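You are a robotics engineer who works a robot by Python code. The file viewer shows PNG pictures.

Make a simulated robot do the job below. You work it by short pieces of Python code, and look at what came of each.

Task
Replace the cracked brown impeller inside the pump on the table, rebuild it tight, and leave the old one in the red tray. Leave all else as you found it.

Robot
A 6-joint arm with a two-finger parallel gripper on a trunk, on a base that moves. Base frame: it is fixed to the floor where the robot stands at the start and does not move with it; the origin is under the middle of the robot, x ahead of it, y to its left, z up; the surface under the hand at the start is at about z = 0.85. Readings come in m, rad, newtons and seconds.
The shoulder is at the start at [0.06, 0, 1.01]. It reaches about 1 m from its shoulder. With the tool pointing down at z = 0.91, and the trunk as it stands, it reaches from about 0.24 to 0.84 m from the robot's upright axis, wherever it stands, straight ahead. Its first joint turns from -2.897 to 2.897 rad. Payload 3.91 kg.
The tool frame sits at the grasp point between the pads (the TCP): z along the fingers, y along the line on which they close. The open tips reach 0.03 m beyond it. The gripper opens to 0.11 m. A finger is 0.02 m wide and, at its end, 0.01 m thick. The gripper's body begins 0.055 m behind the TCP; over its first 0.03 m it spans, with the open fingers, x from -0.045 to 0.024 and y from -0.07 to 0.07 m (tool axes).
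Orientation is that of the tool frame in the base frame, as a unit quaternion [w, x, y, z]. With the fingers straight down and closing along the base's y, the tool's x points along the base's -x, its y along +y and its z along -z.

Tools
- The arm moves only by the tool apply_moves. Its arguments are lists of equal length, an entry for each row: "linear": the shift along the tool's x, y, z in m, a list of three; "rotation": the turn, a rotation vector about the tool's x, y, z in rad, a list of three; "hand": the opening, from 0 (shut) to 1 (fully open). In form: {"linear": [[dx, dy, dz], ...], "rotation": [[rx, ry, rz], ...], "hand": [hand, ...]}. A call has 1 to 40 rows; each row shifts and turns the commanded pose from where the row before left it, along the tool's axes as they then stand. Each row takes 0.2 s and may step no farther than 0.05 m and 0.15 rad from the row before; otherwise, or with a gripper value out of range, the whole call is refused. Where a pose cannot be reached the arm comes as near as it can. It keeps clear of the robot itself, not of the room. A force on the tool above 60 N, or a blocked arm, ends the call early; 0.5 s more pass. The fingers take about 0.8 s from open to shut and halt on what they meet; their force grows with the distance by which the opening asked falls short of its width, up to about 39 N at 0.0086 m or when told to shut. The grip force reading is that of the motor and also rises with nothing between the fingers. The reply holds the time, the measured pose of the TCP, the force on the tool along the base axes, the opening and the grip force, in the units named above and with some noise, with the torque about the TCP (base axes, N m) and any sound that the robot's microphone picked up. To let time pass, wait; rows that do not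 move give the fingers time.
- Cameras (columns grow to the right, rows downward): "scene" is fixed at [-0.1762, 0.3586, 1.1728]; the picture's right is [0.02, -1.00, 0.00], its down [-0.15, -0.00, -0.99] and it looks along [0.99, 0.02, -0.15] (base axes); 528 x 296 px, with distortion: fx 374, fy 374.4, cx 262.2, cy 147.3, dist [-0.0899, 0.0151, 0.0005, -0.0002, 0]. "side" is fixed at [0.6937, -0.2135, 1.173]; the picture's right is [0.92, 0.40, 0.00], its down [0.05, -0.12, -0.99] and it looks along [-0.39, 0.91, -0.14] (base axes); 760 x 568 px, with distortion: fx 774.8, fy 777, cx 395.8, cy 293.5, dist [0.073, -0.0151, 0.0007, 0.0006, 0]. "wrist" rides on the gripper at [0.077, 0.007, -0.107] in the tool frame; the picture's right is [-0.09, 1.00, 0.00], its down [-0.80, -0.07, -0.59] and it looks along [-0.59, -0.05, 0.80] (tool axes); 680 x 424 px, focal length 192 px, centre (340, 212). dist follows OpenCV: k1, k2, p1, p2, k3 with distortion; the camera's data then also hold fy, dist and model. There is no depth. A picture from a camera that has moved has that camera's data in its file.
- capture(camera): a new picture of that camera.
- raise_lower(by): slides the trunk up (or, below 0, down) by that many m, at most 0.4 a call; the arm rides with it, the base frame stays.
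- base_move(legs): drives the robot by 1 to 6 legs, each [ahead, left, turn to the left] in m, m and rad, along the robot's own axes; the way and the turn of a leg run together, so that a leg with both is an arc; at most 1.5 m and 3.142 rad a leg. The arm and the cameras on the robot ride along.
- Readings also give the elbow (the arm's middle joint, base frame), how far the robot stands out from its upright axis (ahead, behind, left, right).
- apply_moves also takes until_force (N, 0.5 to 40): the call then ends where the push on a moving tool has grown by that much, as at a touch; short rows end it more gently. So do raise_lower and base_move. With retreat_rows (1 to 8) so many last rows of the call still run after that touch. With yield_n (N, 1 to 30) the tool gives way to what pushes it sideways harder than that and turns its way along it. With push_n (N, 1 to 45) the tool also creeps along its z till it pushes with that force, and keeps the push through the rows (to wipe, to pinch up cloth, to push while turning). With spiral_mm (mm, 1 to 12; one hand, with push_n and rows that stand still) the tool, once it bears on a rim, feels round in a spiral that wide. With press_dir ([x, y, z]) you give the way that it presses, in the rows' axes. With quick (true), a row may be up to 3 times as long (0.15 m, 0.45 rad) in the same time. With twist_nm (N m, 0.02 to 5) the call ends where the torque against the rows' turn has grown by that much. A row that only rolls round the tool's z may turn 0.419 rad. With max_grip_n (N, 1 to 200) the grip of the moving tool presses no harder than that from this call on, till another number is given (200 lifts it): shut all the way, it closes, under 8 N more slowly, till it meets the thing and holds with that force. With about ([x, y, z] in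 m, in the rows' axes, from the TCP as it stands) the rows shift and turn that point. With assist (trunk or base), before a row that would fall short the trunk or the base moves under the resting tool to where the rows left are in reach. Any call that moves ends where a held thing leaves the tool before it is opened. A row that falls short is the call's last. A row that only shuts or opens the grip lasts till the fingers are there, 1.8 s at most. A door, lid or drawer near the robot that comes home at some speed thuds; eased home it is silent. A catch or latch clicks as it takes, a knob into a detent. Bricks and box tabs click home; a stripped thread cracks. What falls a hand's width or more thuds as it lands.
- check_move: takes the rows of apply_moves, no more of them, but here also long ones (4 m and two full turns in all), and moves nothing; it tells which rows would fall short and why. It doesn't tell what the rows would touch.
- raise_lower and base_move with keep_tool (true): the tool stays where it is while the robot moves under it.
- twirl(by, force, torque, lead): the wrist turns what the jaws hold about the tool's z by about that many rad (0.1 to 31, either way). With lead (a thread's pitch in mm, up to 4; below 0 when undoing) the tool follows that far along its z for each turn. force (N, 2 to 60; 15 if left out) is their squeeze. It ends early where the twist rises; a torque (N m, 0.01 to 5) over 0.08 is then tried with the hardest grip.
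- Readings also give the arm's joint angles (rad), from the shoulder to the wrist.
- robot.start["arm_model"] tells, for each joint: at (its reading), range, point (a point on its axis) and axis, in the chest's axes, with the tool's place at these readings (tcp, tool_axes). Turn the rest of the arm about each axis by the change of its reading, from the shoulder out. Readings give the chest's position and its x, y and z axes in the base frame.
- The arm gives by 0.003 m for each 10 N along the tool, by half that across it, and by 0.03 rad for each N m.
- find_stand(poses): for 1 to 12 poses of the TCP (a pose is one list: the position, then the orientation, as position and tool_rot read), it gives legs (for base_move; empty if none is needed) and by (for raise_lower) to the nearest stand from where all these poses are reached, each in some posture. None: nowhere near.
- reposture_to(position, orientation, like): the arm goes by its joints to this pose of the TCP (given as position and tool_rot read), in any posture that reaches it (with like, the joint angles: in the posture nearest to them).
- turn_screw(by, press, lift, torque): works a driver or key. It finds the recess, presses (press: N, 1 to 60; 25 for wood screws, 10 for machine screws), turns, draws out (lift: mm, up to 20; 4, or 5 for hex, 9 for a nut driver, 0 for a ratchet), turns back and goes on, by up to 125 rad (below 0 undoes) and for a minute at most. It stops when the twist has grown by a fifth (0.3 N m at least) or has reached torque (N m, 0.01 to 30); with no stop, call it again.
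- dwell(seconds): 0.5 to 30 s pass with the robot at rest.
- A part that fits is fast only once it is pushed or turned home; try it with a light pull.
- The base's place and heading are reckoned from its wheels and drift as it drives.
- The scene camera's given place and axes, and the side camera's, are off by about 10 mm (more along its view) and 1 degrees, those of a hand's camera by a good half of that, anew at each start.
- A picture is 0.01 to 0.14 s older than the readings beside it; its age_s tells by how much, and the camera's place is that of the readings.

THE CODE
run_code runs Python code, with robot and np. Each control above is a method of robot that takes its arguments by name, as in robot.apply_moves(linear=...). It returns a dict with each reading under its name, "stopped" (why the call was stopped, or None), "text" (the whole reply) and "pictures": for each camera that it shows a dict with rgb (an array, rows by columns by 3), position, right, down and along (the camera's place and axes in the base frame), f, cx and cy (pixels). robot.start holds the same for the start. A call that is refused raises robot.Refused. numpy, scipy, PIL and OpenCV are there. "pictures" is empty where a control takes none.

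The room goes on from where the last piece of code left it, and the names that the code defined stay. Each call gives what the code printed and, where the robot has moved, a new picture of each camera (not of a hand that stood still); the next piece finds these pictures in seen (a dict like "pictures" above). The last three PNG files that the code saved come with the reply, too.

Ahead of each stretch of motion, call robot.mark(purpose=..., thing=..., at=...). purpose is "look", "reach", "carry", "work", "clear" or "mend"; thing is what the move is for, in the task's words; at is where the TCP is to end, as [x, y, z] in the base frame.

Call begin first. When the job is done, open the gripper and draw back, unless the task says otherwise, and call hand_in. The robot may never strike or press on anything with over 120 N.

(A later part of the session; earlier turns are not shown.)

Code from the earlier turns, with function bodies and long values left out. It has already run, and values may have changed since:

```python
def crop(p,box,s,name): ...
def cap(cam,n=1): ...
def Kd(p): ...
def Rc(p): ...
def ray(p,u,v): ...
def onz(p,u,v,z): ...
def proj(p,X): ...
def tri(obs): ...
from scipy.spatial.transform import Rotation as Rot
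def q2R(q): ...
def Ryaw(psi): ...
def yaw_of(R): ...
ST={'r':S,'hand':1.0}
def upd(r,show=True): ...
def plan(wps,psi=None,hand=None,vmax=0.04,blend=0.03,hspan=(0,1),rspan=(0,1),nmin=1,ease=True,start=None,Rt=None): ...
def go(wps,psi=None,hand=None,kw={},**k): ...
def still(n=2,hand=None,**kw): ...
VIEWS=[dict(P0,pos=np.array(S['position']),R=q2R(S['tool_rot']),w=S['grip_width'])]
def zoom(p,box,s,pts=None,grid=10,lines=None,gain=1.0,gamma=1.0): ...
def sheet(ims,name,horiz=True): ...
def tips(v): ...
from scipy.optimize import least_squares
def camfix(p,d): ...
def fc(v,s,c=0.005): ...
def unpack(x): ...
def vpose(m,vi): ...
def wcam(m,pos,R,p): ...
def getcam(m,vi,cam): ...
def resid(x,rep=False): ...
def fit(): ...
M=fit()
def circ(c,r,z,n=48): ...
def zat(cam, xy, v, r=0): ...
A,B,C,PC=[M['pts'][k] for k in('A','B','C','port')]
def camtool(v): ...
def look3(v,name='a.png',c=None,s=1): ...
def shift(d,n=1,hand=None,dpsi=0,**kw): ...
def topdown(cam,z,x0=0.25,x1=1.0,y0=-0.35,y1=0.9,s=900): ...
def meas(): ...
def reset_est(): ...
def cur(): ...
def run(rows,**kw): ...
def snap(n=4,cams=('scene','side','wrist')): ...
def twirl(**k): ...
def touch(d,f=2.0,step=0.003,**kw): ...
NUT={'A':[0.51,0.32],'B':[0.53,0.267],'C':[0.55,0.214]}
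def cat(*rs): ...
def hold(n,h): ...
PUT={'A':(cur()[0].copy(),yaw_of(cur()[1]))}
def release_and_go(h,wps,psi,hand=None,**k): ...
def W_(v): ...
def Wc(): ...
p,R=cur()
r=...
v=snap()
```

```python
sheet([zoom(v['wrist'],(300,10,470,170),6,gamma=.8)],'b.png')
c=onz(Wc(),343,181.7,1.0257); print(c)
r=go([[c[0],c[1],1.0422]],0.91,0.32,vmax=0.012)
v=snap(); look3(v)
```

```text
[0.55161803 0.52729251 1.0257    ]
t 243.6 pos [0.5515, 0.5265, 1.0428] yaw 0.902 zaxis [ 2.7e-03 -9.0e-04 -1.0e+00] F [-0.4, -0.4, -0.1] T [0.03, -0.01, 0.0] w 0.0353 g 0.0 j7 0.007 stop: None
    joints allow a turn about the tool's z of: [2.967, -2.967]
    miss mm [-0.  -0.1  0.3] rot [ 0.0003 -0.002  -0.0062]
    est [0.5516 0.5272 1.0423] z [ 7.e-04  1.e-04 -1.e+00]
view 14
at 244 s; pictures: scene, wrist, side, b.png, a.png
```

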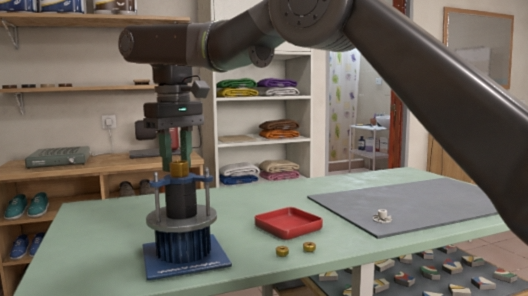

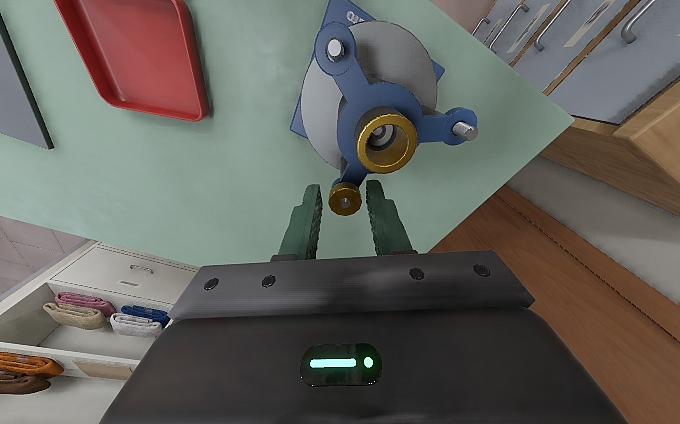

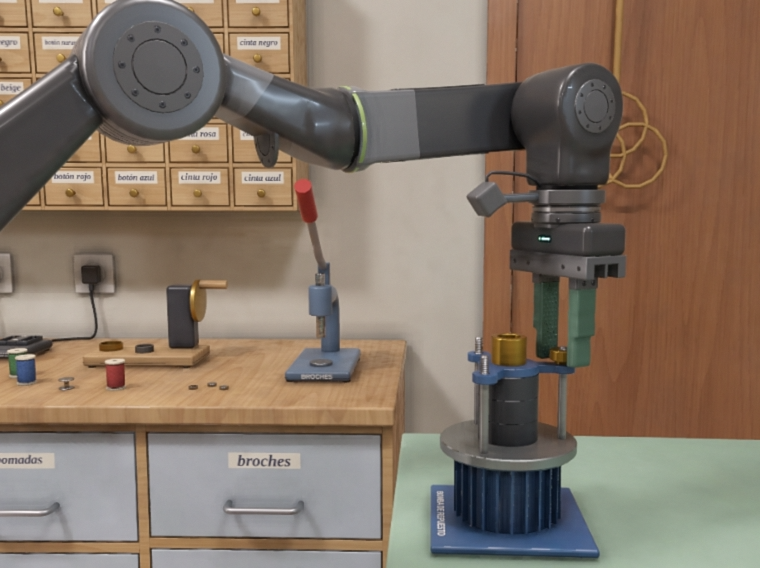

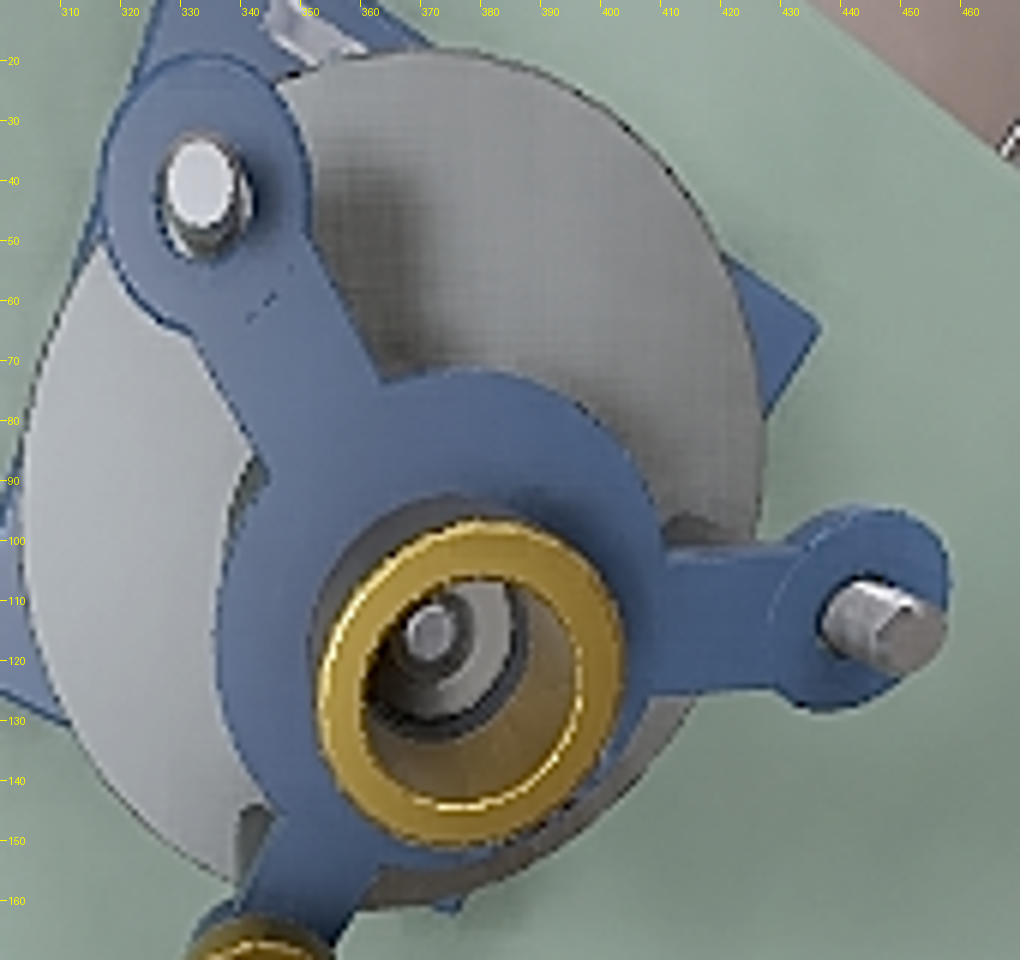

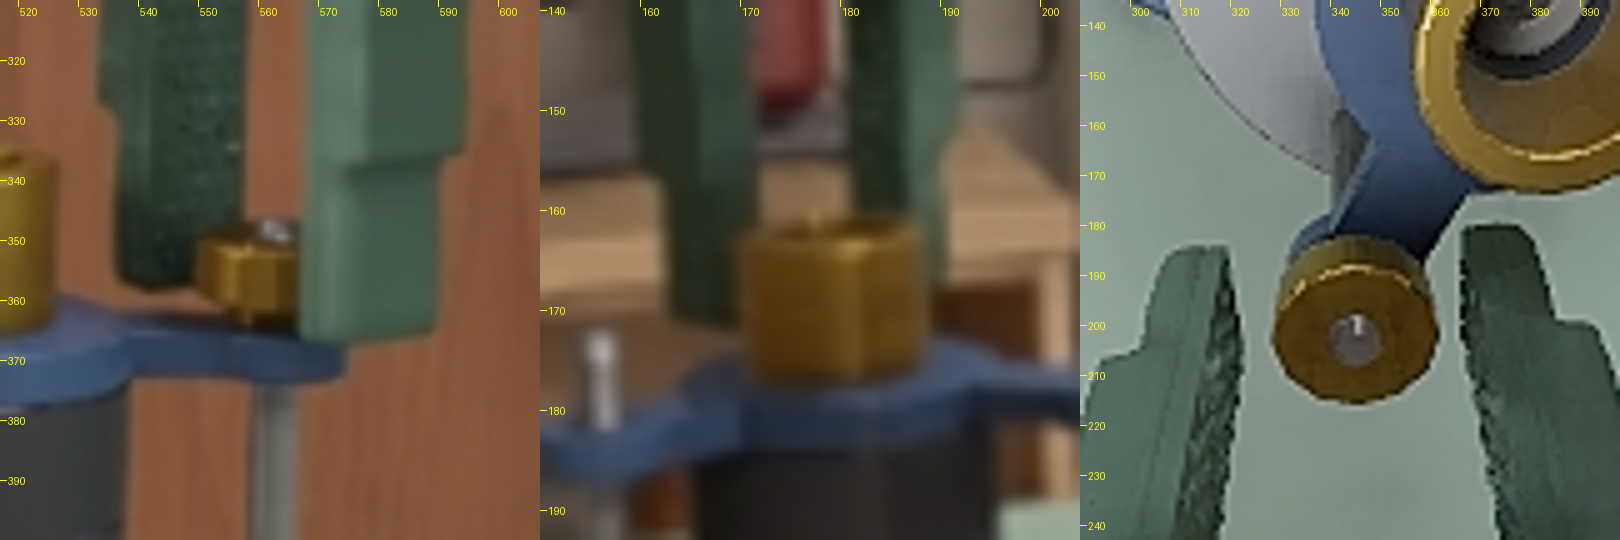

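```python
robot.mark(purpose='work',thing='third thumb nut of the pump',at=[C[0],C[1],1.048])
rows=dict(linear=[[-0.0008,0.0011,0],[0,0,0],[0,0,0],[0,0,0]],rotation=[[0,0,0],[0,0,0],[0,0,-0.06],[0,0,-0.06]],hand=[0.29,0,0,0])
r=run(rows,max_grip_n=200)
v=snap(); look3(v,'b.png')
r=twirl(by=-31,force=15,torque=0.8,lead=-1.25)
if not r['stopped']: r=twirl(by=-18,force=15,lead=-1.25)
v=snap(); look3(v)
```

```text
t 244.9 pos [0.5514, 0.5306, 1.0438] yaw 1.025 zaxis [-0.006  -0.0057 -1.    ] F [-1.2, -4.6, -0.5] T [-0.09, 0.03, -0.03] w 0.0241 g 39.0 j7 -0.113 stop: None
    joints allow a turn about the tool's z of: [2.967, -2.793]
    miss mm [0.1 1.2 0.8] rot [-0.0065  0.0054 -0.0021]
    est [0.5513 0.5289 1.0426] z [-7.0e-04 -1.5e-03 -1.0e+00]
view 15
t 317.9 pos [0.5531, 0.5296, 1.0467] yaw -2.814 zaxis [-0.0059 -0.001  -1.    ] F [0.4, 0.2, 0.3] T [-0.01, 0.01, 0.0] w 0.0377 g 0.0 j7 -2.56 stop: None
    mean force: [-0.36, -0.36, 0.04] | fingers rolled: -18.151 | strokes: 7
t 359.8 pos [0.5534, 0.53, 1.0522] yaw -2.808 zaxis [-0.0128 -0.0082 -0.9999] F [1.0, 0.4, -0.4] T [-0.01, -0.01, -0.03] w 0.0238 g 14.7 j7 -2.564 stop: it has come off its thread and is still held
    fingers rolled: -9.425 | strokes: 4 | stopped: it has come off its thread and is still held
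view 16
at 360 s; pictures: scene, wrist, side, b.png, a.png
```

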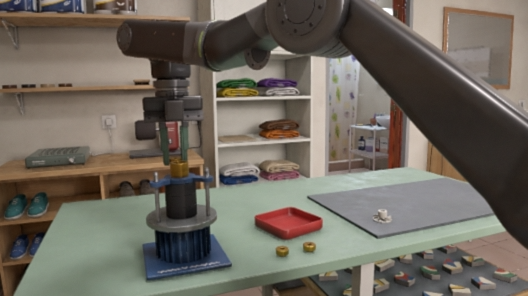

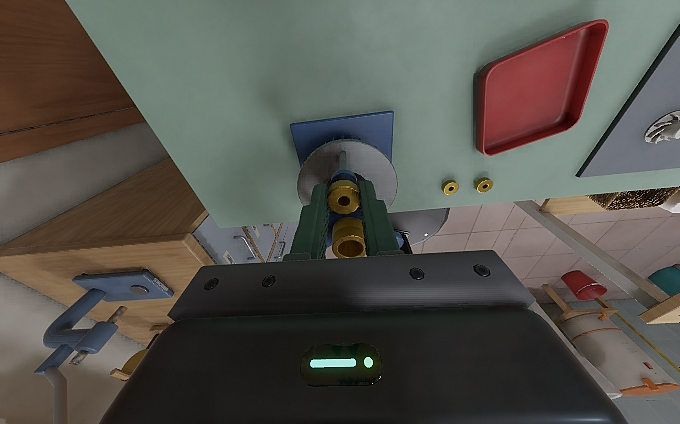

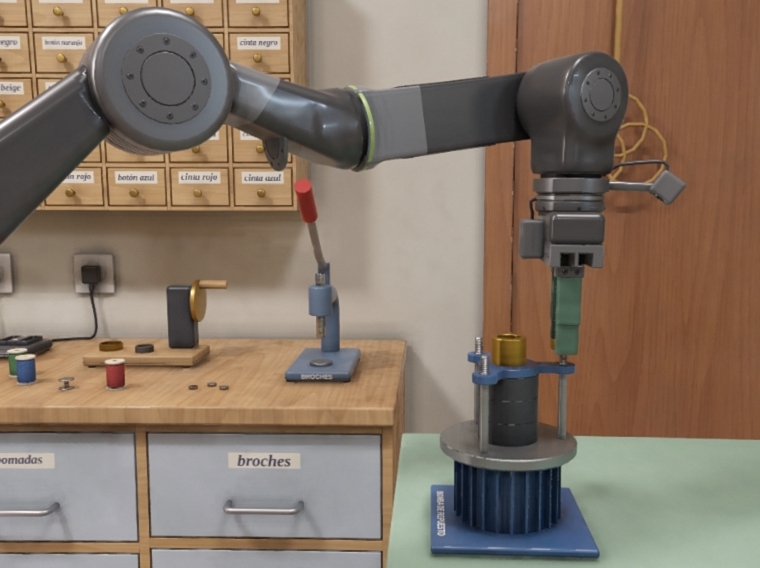

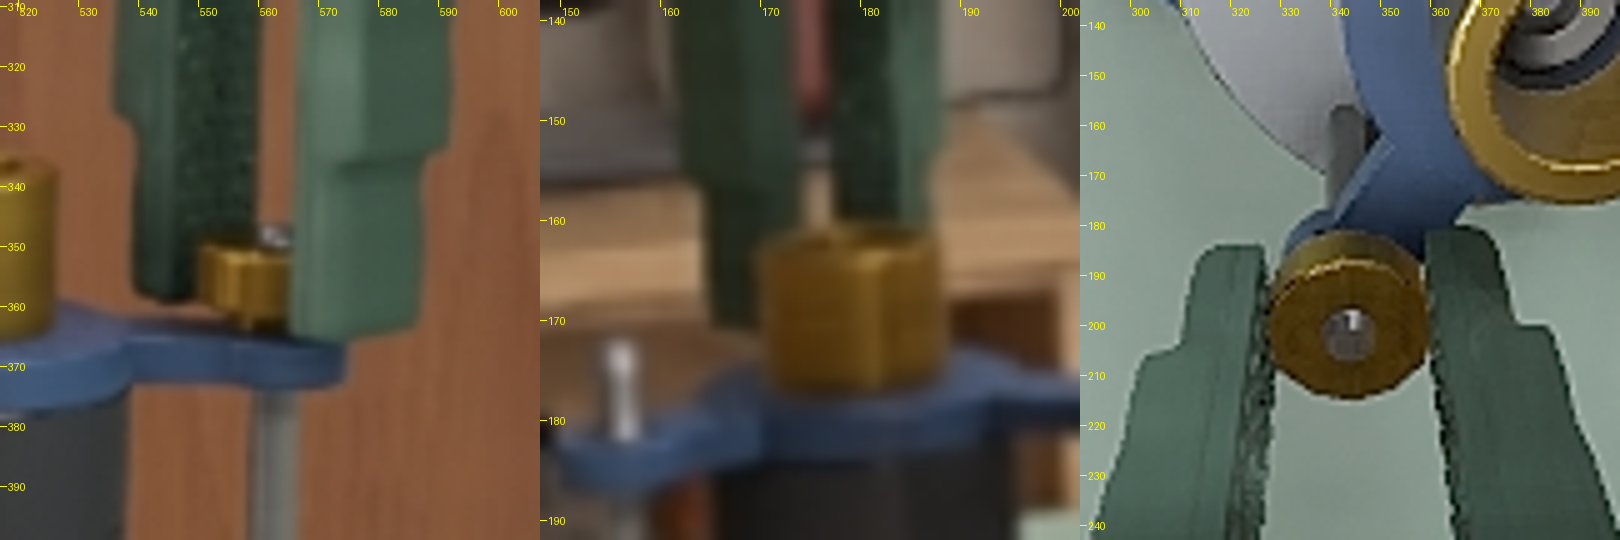

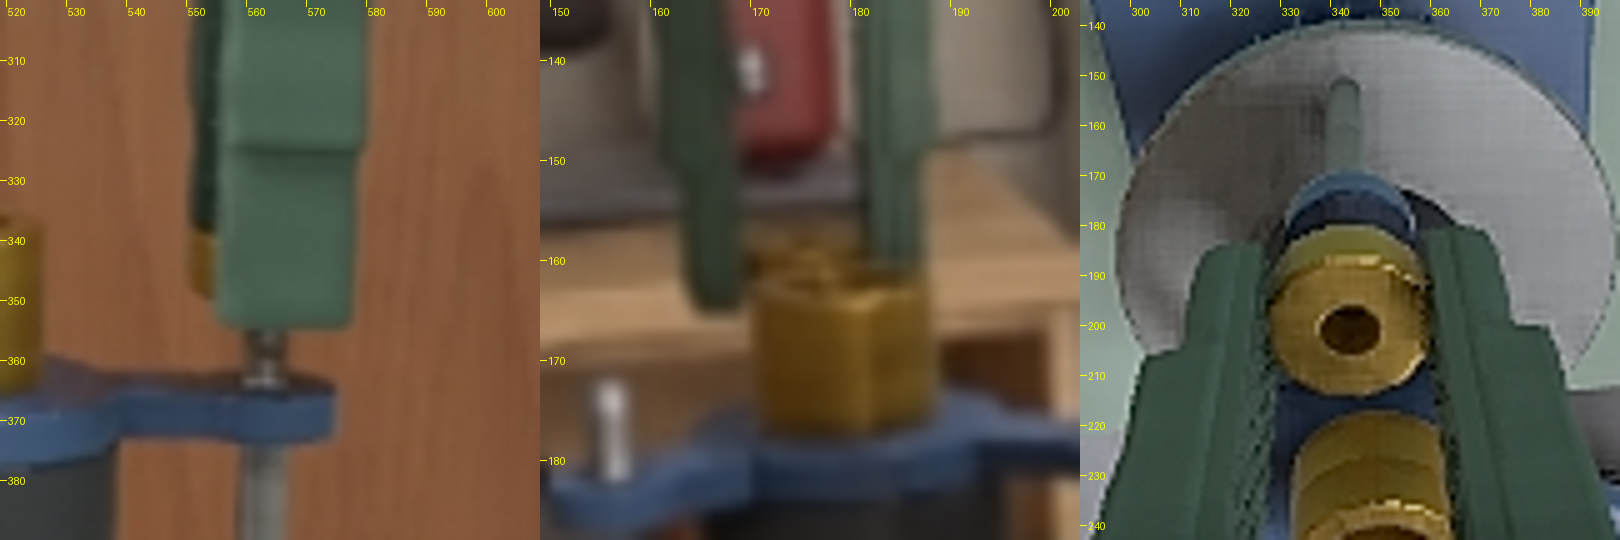

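```python
p,R=cur()
robot.mark(purpose='carry',thing='third thumb nut',at=[*NUT['C'],0.882])
r=go([[p[0],p[1],1.09],[*NUT['C'],1.06],[*NUT['C'],0.890]],1.9,vmax=0.042,blend=[0.02,0.09],rspan=(0.08,0.92),kw=dict(max_grip_n=15))
r=touch(0.015,2.0)
assert r['stopped'] and abs(cur()[0][2]-0.8818)<0.003
PUT['C']=(cur()[0].copy(),yaw_of(cur()[1])); vC=snap()
p,R=cur(); PSI=0.36
robot.mark(purpose='reach',thing='pump cover',at=[PC[0],PC[1],1.044])
r=release_and_go(0.335,[[p[0],p[1],1.11],[PC[0],PC[1],1.11],[PC[0],PC[1],1.078]],PSI,hand=0.42,vmax=0.045,blend=[0.09,0.025],rspan=(0.1,0.9),hspan=(0.2,0.8))
v=snap(); 
def overlay(v,L,box=(270,110,420,240),s=8,cam=None,gamma=.8): 
    cam=Wc() if cam is None else cam
    return zoom(v['wrist'],box,s,lines=[proj(cam,l) for l in L],gamma=gamma)
sheet([overlay(v,[circ(PC,.0165,1.0355)]+[circ(n,.0035,1.0257) for n in(A,B,C)],box=(260,110,430,240))],'a.png')
```

```text
t 363.4 pos [0.5504, 0.2158, 0.8888] yaw 1.903 zaxis [-0.004  -0.0021 -1.    ] F [0.2, 1.0, 0.4] T [-0.02, 0.0, -0.03] w 0.0238 g 14.5 j7 -1.367 stop: None
    joints allow a turn about the tool's z of: [4.363, -1.571]
    miss mm [ 0.1  1.3 -0.8] rot [-0.0003  0.0031  0.003 ]
    est [0.5501 0.2148 0.8895] z [-1.5e-03 -2.0e-04 -1.0e+00]
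t 364.8 pos [0.5498, 0.2145, 0.8808] yaw 1.903 zaxis [-0.004  -0.0021 -1.    ] F [0.3, -0.1, -0.7] T [0.0, 0.02, 0.0] w 0.0238 g 14.9 j7 -1.368 stop: stopped in row 4: the force on the tool changed by as much as was asked; the commanded pose now lies on the row's line, as far along as the tool got
    joints allow a turn about the tool's z of: [4.363, -1.571] | stopped in row 4: the force on the tool changed by as much as was asked; the commanded pose now lies on the row's line, as far along as the tool got
    est [0.5498 0.2141 0.8806] z [-3.8e-03 -2.0e-04 -1.0e+00]
view 17
t 369.1 pos [0.5027, 0.5113, 1.0802] yaw 0.356 zaxis [ 0.0036  0.0027 -1.    ] F [-0.4, -0.9, -0.5] T [0.01, 0.05, -0.02] w 0.0462 g 0.1 j7 0.597 stop: None
    joints allow a turn about the tool's z of: [2.269, -3.491]
    miss mm [ 0.3 -0.2  2.4] rot [ 0.0022 -0.0049 -0.0033]
    est [0.5034 0.5107 1.0796] z [ 0.0025  0.0011 -1.    ]
view 18
at 369 s; pictures: scene, wrist, side, a.png
```

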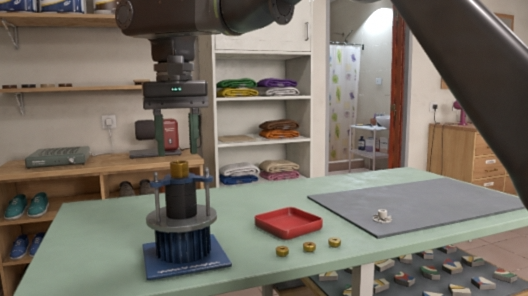

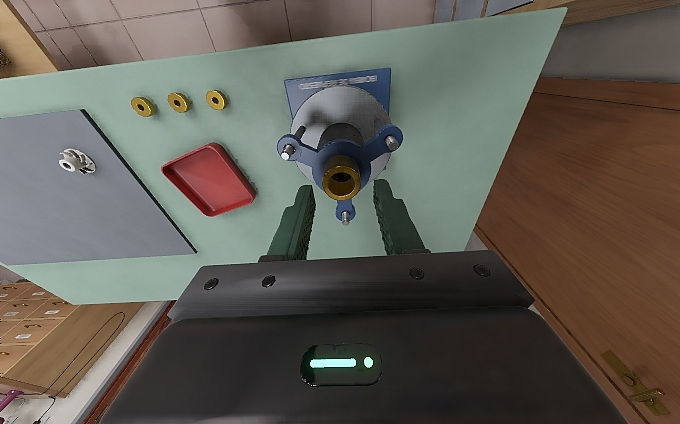

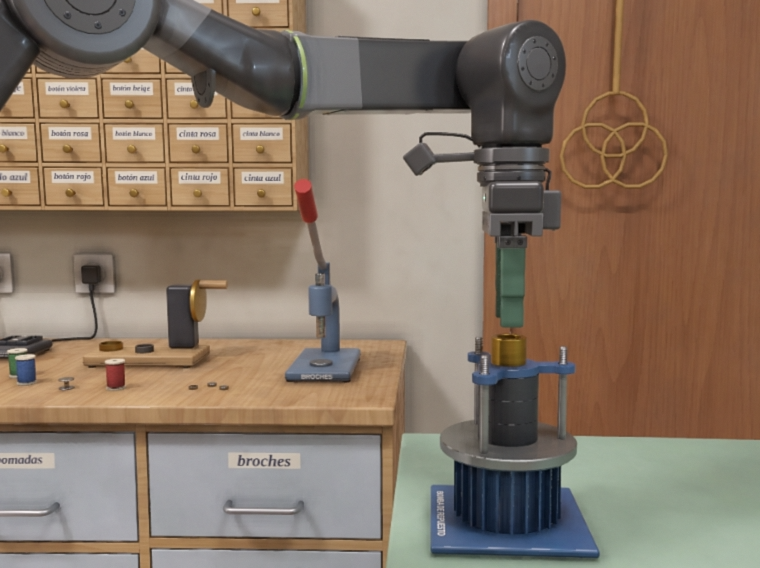

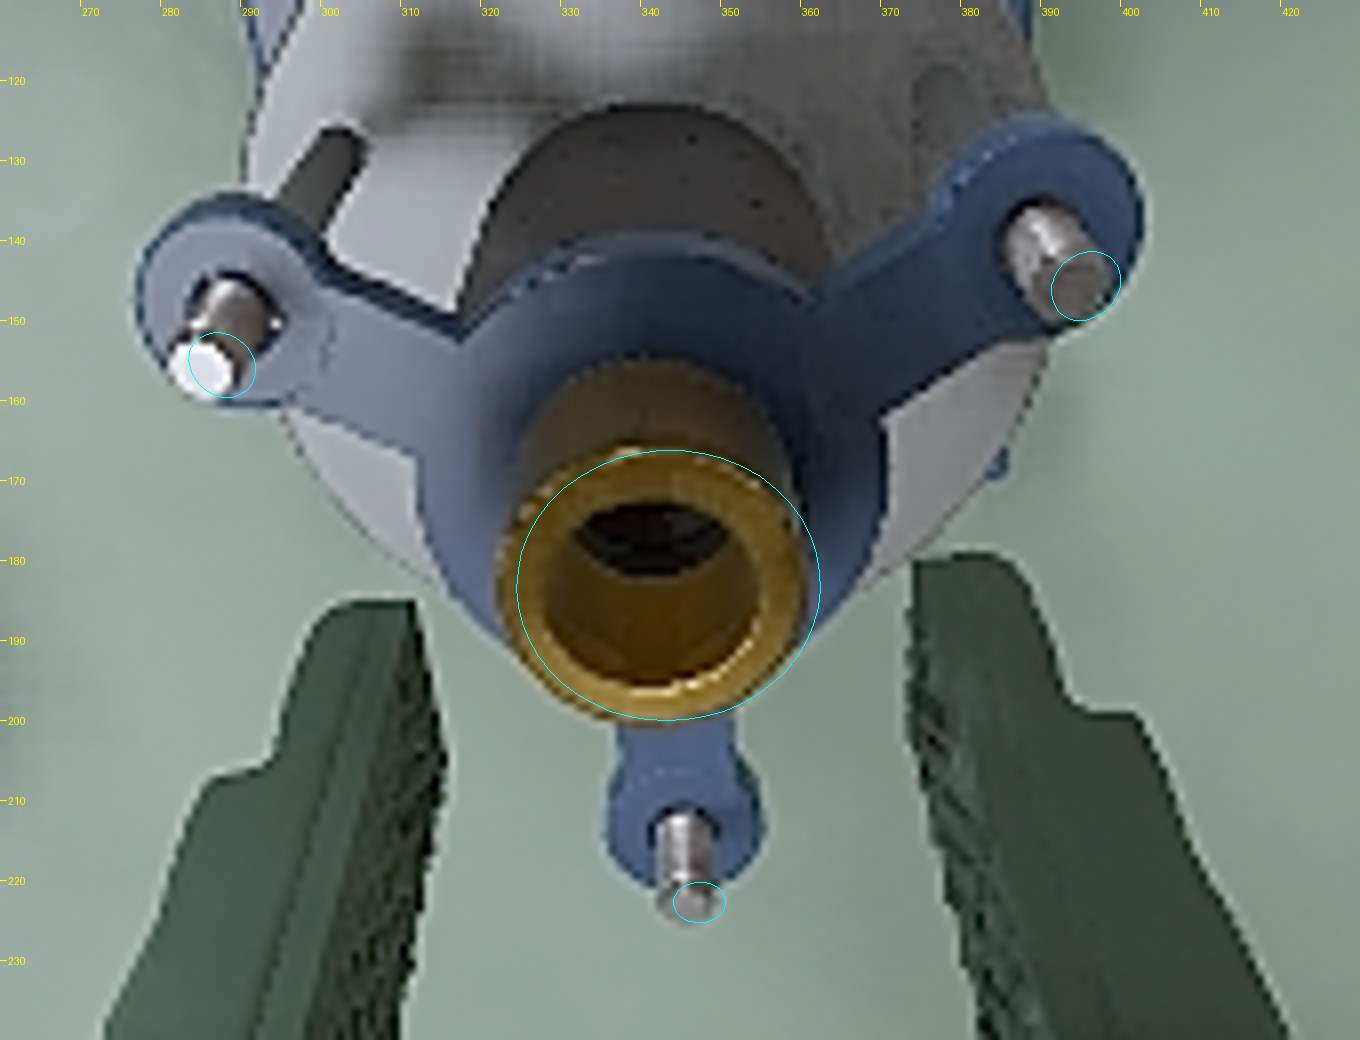

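```python
def localize(obs,extra=None,show=True):
    """tool pose in the pump's frame from pixels of known points"""
    p,R=cur(); pts=dict(A=A,B=B,C=C); pts.update(extra or {})
    def pose(x): return p+x[:3],Rot.from_rotvec(x[3:]).as_matrix()@R
    def f(x):
        W=wcam(M,*pose(x),VIEWS[-1]['wrist'])
        return np.r_[np.concatenate([(proj(W,pts[k])[0]-uv)/0.35 for k,uv in obs.items()]),x[:2]/.003,x[2]/.001,x[3:]/.003]
    s=least_squares(f,np.zeros(6),x_scale=.001)
    if show: print('loc shift mm',(s.x[:3]*1e3).round(1),'rot',s.x[3:].round(4),'res',(s.fun[:-6]*.35).round(1))
    return pose(s.x)
ST['est']=localize(dict(A=(285.3,156.2),B=(395,145.8),C=(346,222.9)))
pc=onz(Wc(),341.4,183.6,1.0355); print('port',pc)
r=go([[pc[0],pc[1],1.044]],PSI,0.39,vmax=0.013)
v=snap(); look3(v,'b.png')
r=still(2,hand=0.0,max_grip_n=30)
v=snap(); look3(v); vCov=v; GR={'cover':cur()}
sheet([overlay(v,[circ(PC,.0165,1.0355)]+[circ(n,.0035,1.0257) for n in(A,B,C)],box=(250,120,440,260))],'c.png')
```

```text
loc shift mm [-0.   1.4 -1.4] rot [ 0.0011 -0.0014 -0.0003] res [ 0.4 -0.4 -0.5  0.   0.2  0.4]
port [0.50246719 0.5100324  1.0355    ]
t 370.3 pos [0.5009, 0.5093, 1.0469] yaw 0.358 zaxis [ 7.0e-04 -3.9e-03 -1.0e+00] F [-0.1, -0.9, -0.5] T [-0.01, 0.03, 0.01] w 0.0433 g 0.0 j7 0.595 stop: None
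    joints allow a turn about the tool's z of: [2.269, -3.491]
    miss mm [-1.2 -0.9  2.6] rot [-0.0026 -0.0002 -0.0017]
    est [0.502  0.5097 1.045 ] z [ 1.e-04 -9.e-04 -1.e+00]
view 19
t 371.5 pos [0.501, 0.5095, 1.0471] yaw 0.358 zaxis [-0.0043  0.0013 -1.    ] F [-0.2, -0.8, -0.3] T [0.04, -0.02, 0.05] w 0.0336 g 27.4 j7 0.593 stop: None
    mean force: [-0.12, 0.14, -0.01] | joints allow a turn about the tool's z of: [2.269, -3.491]
    miss mm [-0.2 -0.1  1.5] rot [ 0.0025  0.0025 -0.0015]
    est [0.5019 0.5096 1.0455] z [-6.e-04 -3.e-04 -1.e+00]
view 20
at 372 s; pictures: scene, wrist, side, b.png, a.png, c.png
```

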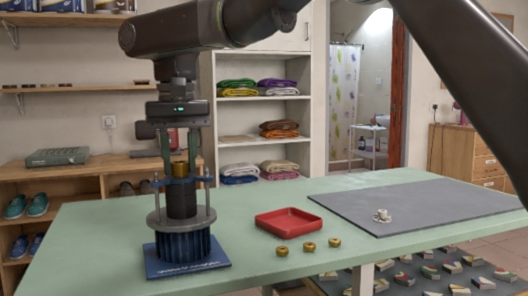

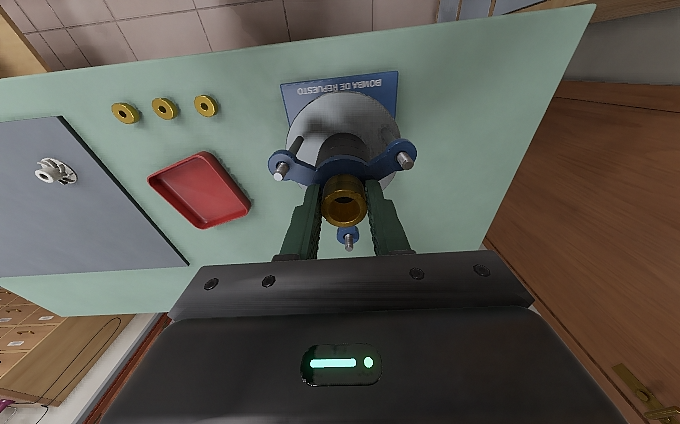

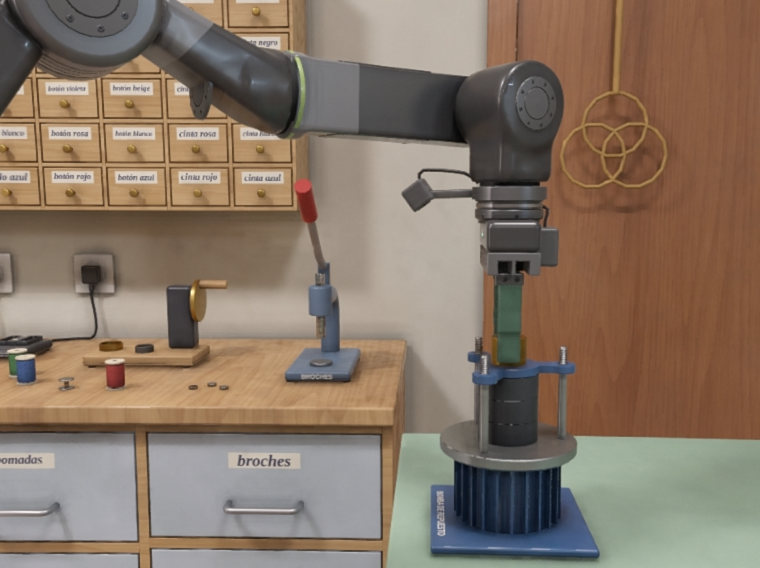

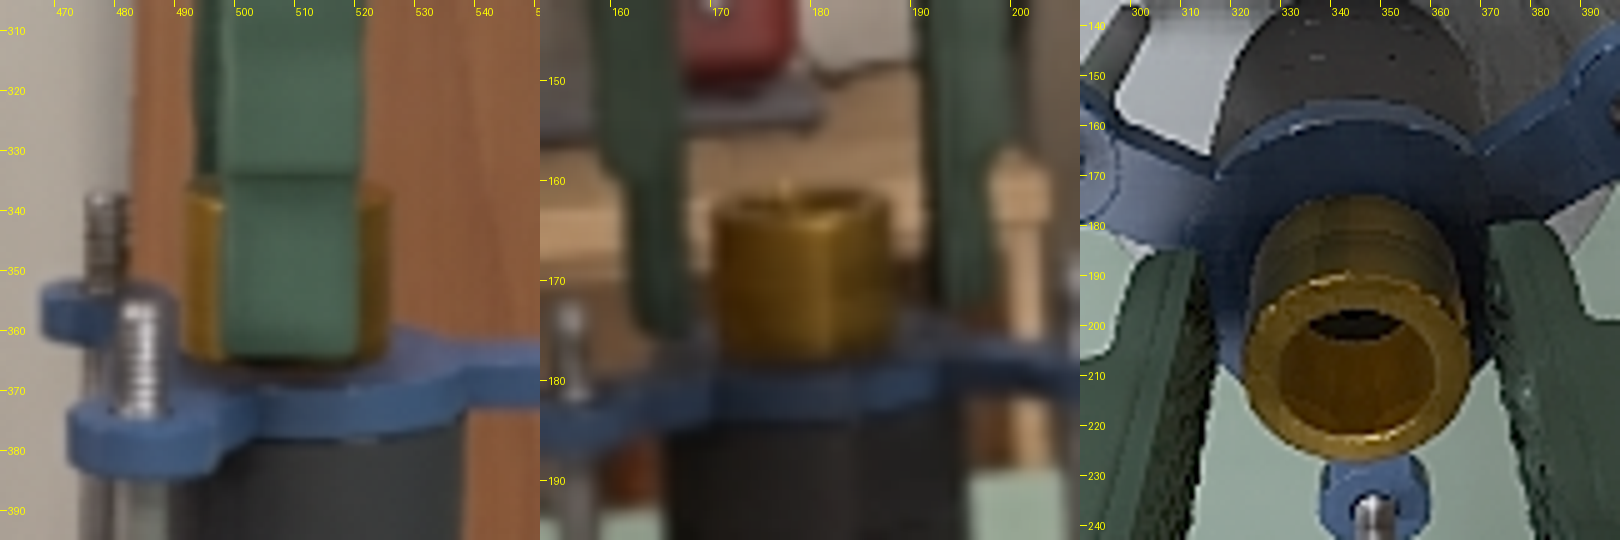

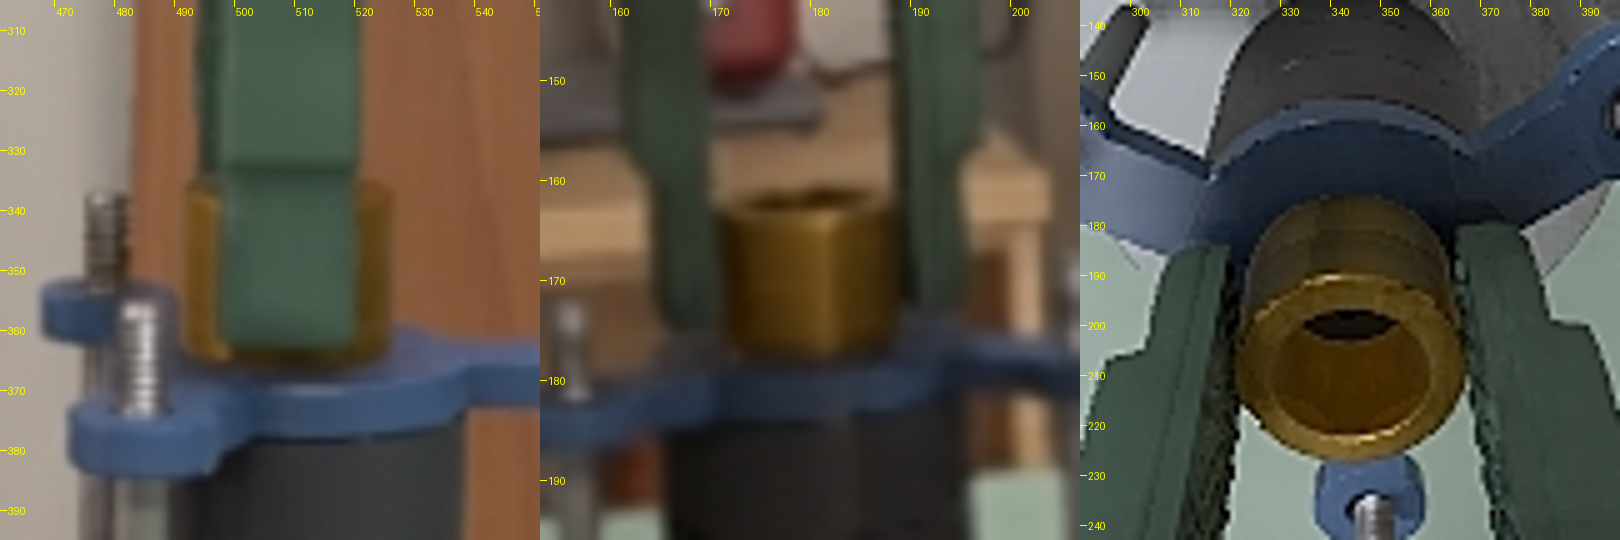

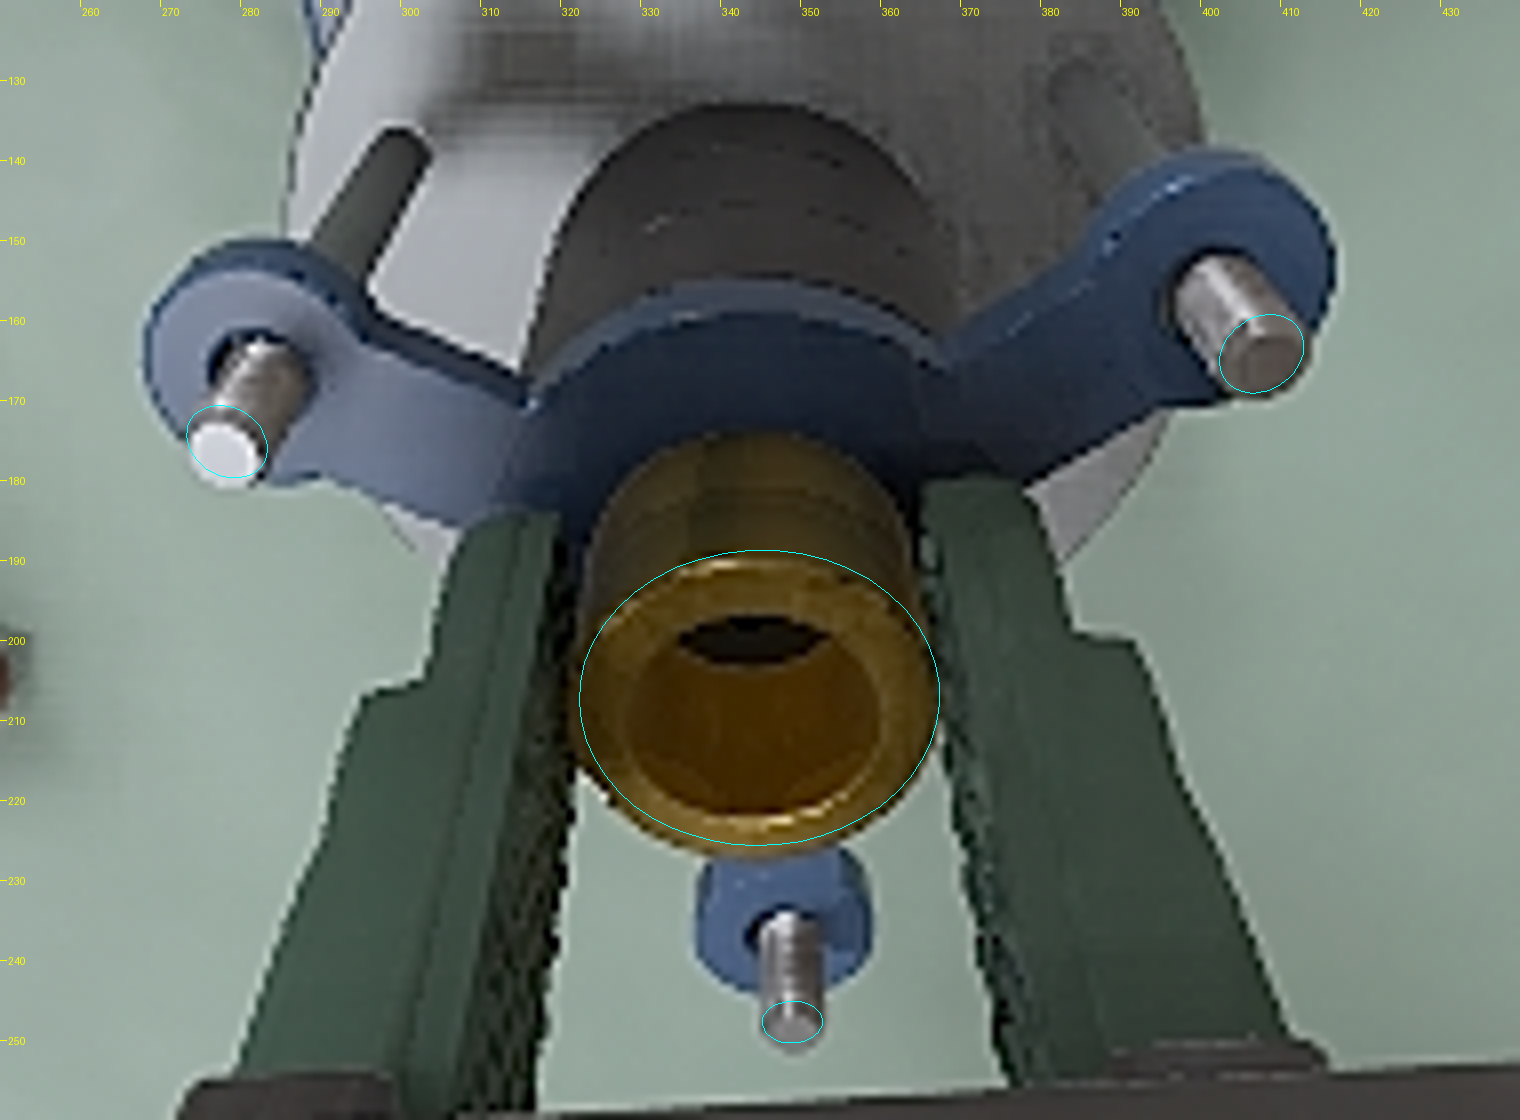

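```python
REF={'cover':dict(A=(278.1,176.6),B=(408,164.6),C=(349,248.6))}
GR['coverloc']=localize(REF['cover']); print(GR['coverloc'][0])
COV=[0.725,-0.09]
robot.mark(purpose='carry',thing='pump cover',at=[*COV,0.90])
r=shift([0,0,0.045],n=6,until_force=10)
v=snap(); look3(v)
```

```text
loc shift mm [-0.2 -0.1 -0.8] rot [ 0.0012  0.0003 -0.0021] res [-0.  -0.4 -0.1  0.3  0.2 -0. ]
[0.5017279  0.50954397 1.04461486]
t 373.7 pos [0.5031, 0.5083, 1.0914] yaw 0.358 zaxis [-0.0059 -0.0011 -1.    ] F [-1.3, 0.1, -3.6] T [-0.03, 0.02, 0.0] w 0.0336 g 27.8 j7 0.592 stop: None
    joints allow a turn about the tool's z of: [2.269, -3.491]
    miss mm [ 1.  -1.1  0.7] rot [ 0.0001  0.0031 -0.0008]
    est [0.5022 0.5093 1.0906] z [-1.3e-03 -2.0e-04 -1.0e+00]
view 21
at 374 s; pictures: scene, wrist, side, a.png
```

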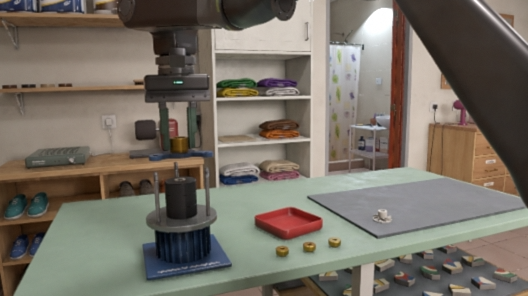

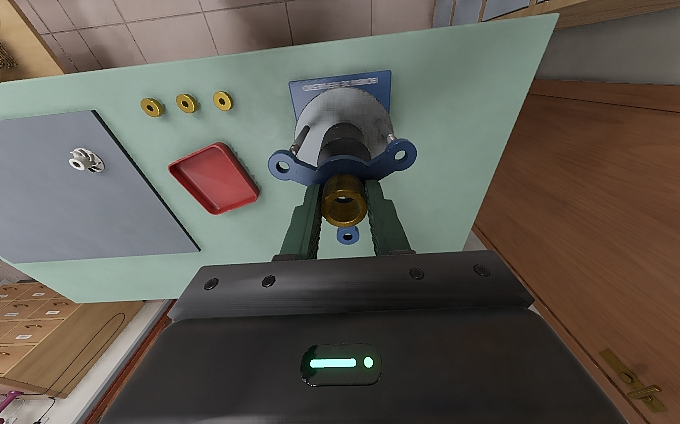

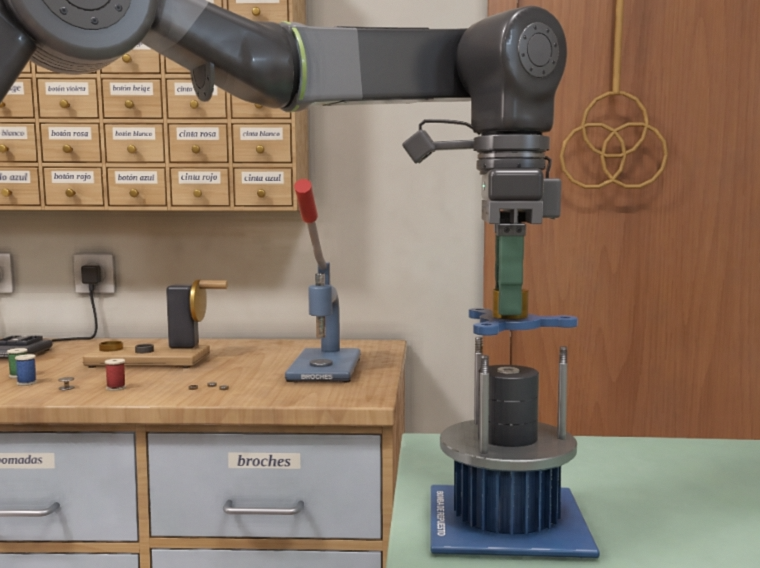

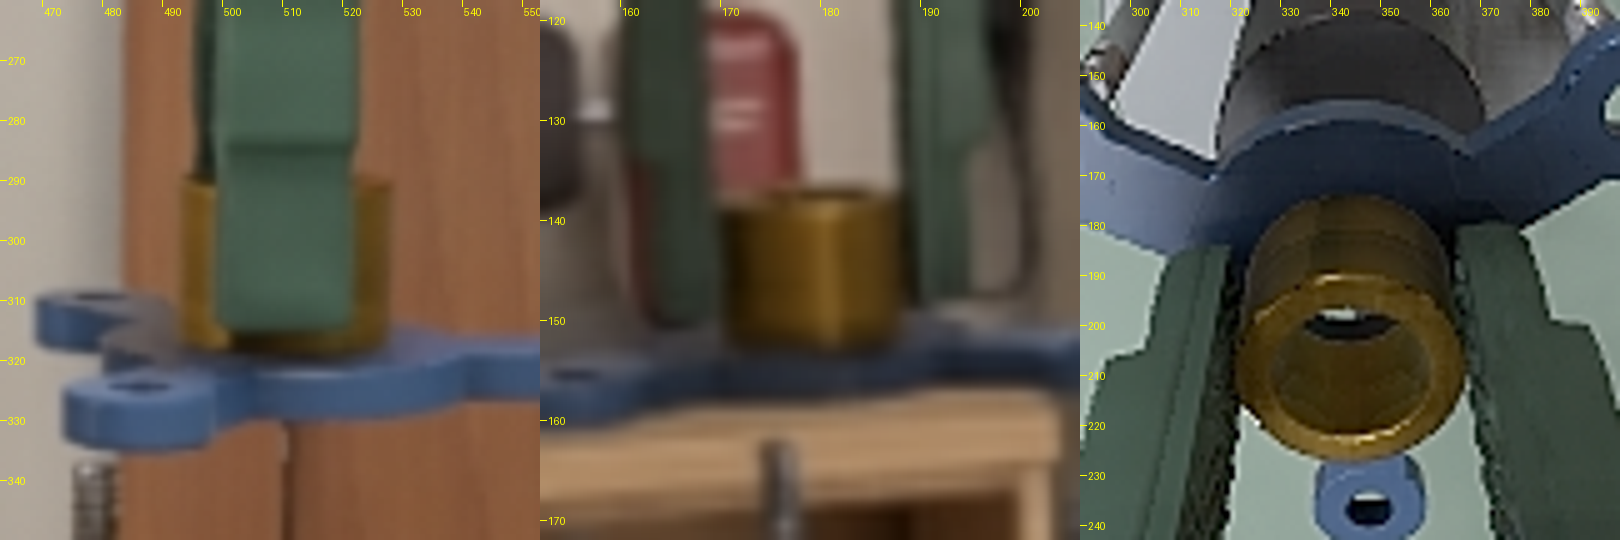

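```python
vCovUp=v
sheet([zoom(v['side'],(465,340,575,455),8,gamma=.7)],'b.png')
p,R=cur()
rows=plan([[0.56,0.36,1.09],[*COV,1.02],[*COV,0.907]],PSI,vmax=0.045,blend=[0.08,0.08])
print(len(rows['hand']),robot.check_move(**rows)['text'])
r=run(rows)
r=touch(0.018,3.0)
v=snap(); look3(v)
```

```text
19 every row is in reach
t 378.5 pos [0.7248, -0.092, 0.9083] yaw 0.358 zaxis [-6.3e-03  9.0e-04 -1.0e+00] F [0.1, -0.5, -2.9] T [0.02, 0.03, 0.01] w 0.0336 g 27.8 j7 -0.396 stop: None
    joints allow a turn about the tool's z of: [3.316, -2.618]
    miss mm [-0.7 -1.8  0.7] rot [ 0.0003  0.0042 -0.0014]
    est [ 0.7245 -0.0912  0.9075] z [-1.e-03  1.e-04 -1.e+00]
t 379.8 pos [0.7241, -0.0891, 0.9022] yaw 0.358 zaxis [-6.3e-03  9.0e-04 -1.0e+00] F [-0.2, 0.8, -2.5] T [-0.02, 0.01, -0.02] w 0.0336 g 27.2 j7 -0.396 stop: stopped in row 4: the force on the tool changed by as much as was asked; the commanded pose now lies on the row's line, as far along as the tool got
    joints allow a turn about the tool's z of: [3.316, -2.618] | stopped in row 4: the force on the tool changed by as much as was asked; the commanded pose now lies on the row's line, as far along as the tool got
    est [ 0.724  -0.0903  0.9014] z [-0.0042  0.0016 -1.    ]
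view 22
at 380 s; pictures: scene, wrist, side, b.png, a.png
```

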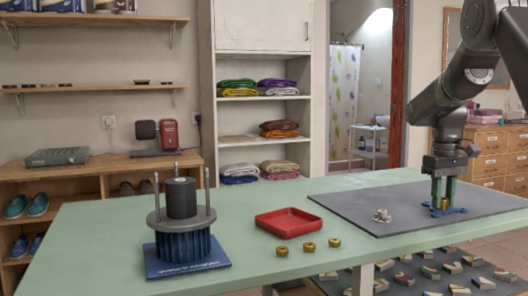

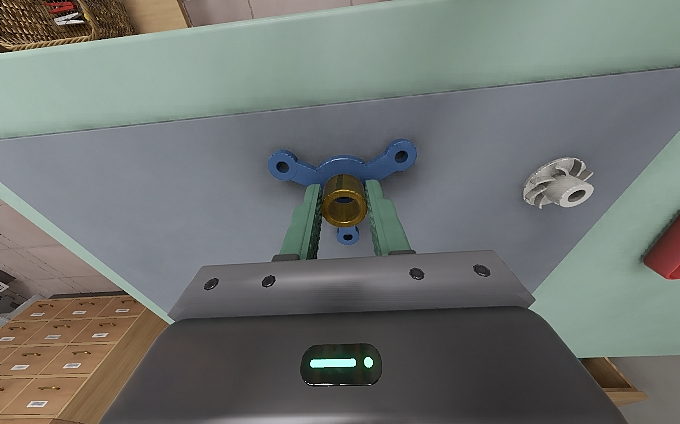

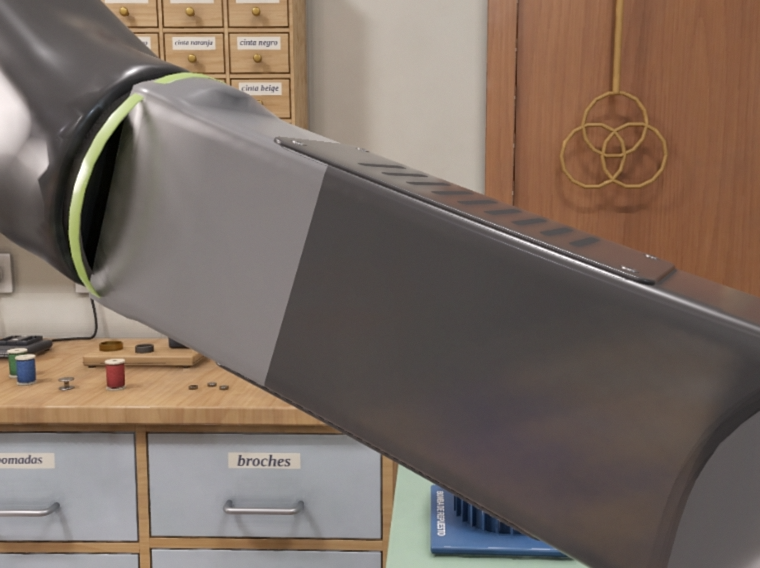

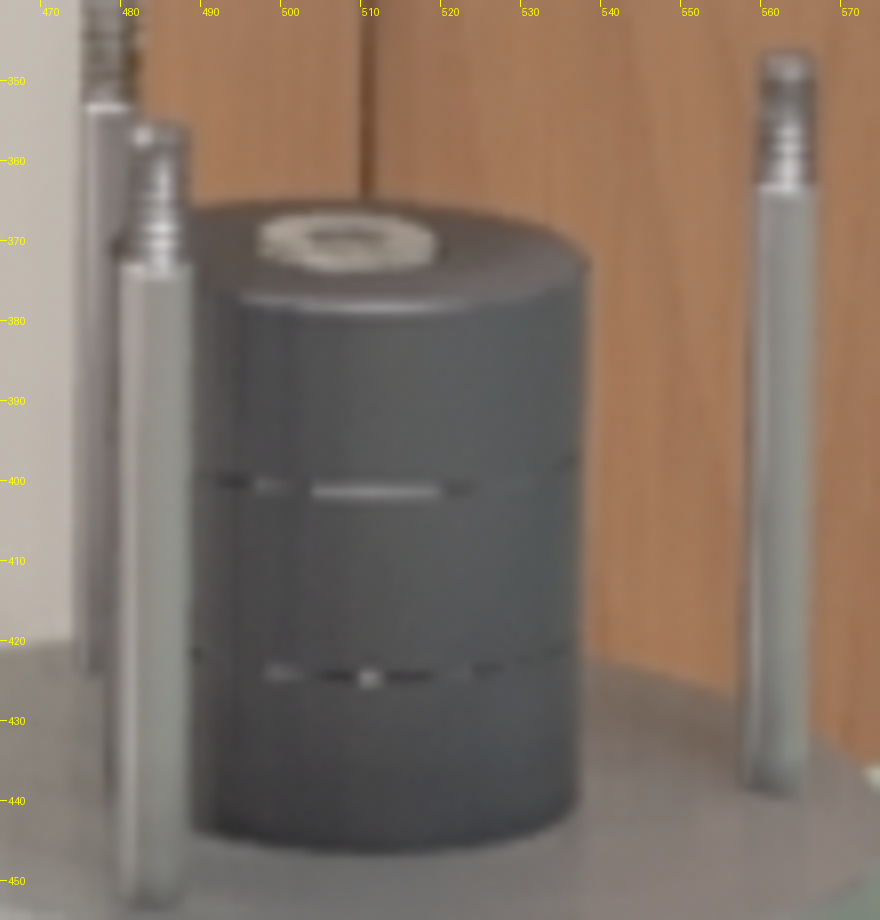

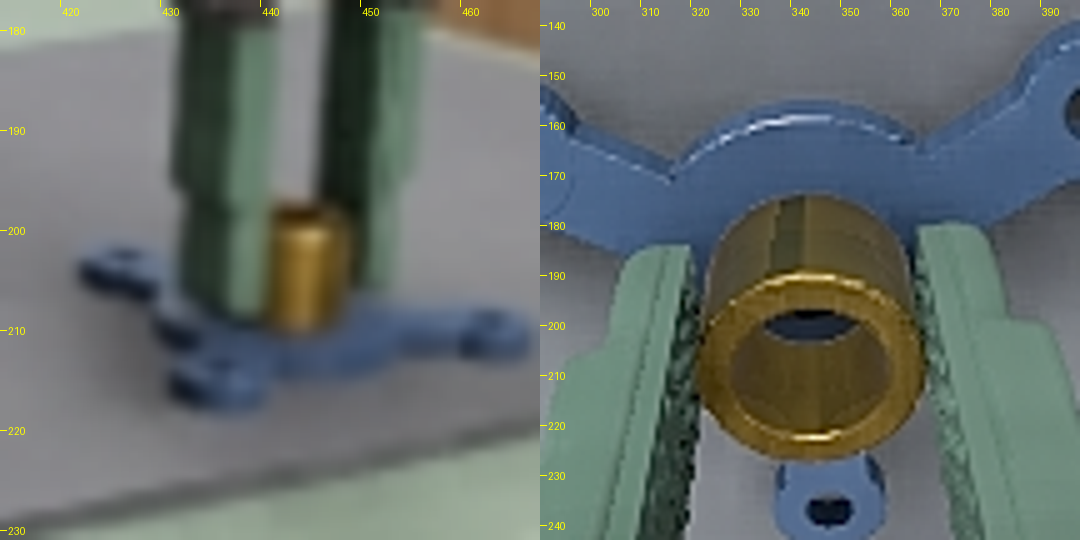

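```python
PUT['cover']=(cur()[0].copy(),yaw_of(cur()[1])); vCovDown=v
sheet([zoom(v['wrist'],(510,145,605,220),10,gamma=1.3)],'b.png')
p,R=cur()
robot.mark(purpose='reach',thing='top stage casing of the pump',at=[PC[0],PC[1],1.013])
r=release_and_go(0.42,[[p[0],p[1],1.0],[0.56,0.36,1.10],[PC[0],PC[1],1.10],[PC[0],PC[1],1.066]],PSI,hand=0.62,vmax=0.048,blend=[0.05,0.1,0.025],hspan=(0.15,0.7))
v=snap()
sheet([overlay(v,[circ(PC,.028,1.0017),circ(PC,.0105,1.002)]+[circ(n,.0035,1.0257) for n in(A,B,C)],box=(260,110,430,250))],'a.png')
```

```text
t 385.0 pos [0.5035, 0.5091, 1.062] yaw 0.364 zaxis [ 6.3e-03 -9.0e-04 -1.0e+00] F [0.3, -0.3, -0.5] T [0.03, -0.01, 0.01] w 0.0688 g 0.1 j7 0.586 stop: None
    joints allow a turn about the tool's z of: [2.269, -3.491]
    miss mm [ 1.  -1.3 -4.1] rot [ 0.0003 -0.0073  0.0044]
    est [0.5038 0.5099 1.0633] z [ 3.7e-03  1.0e-04 -1.0e+00]
view 23
at 385 s; pictures: scene, wrist, side, b.png, a.png
```

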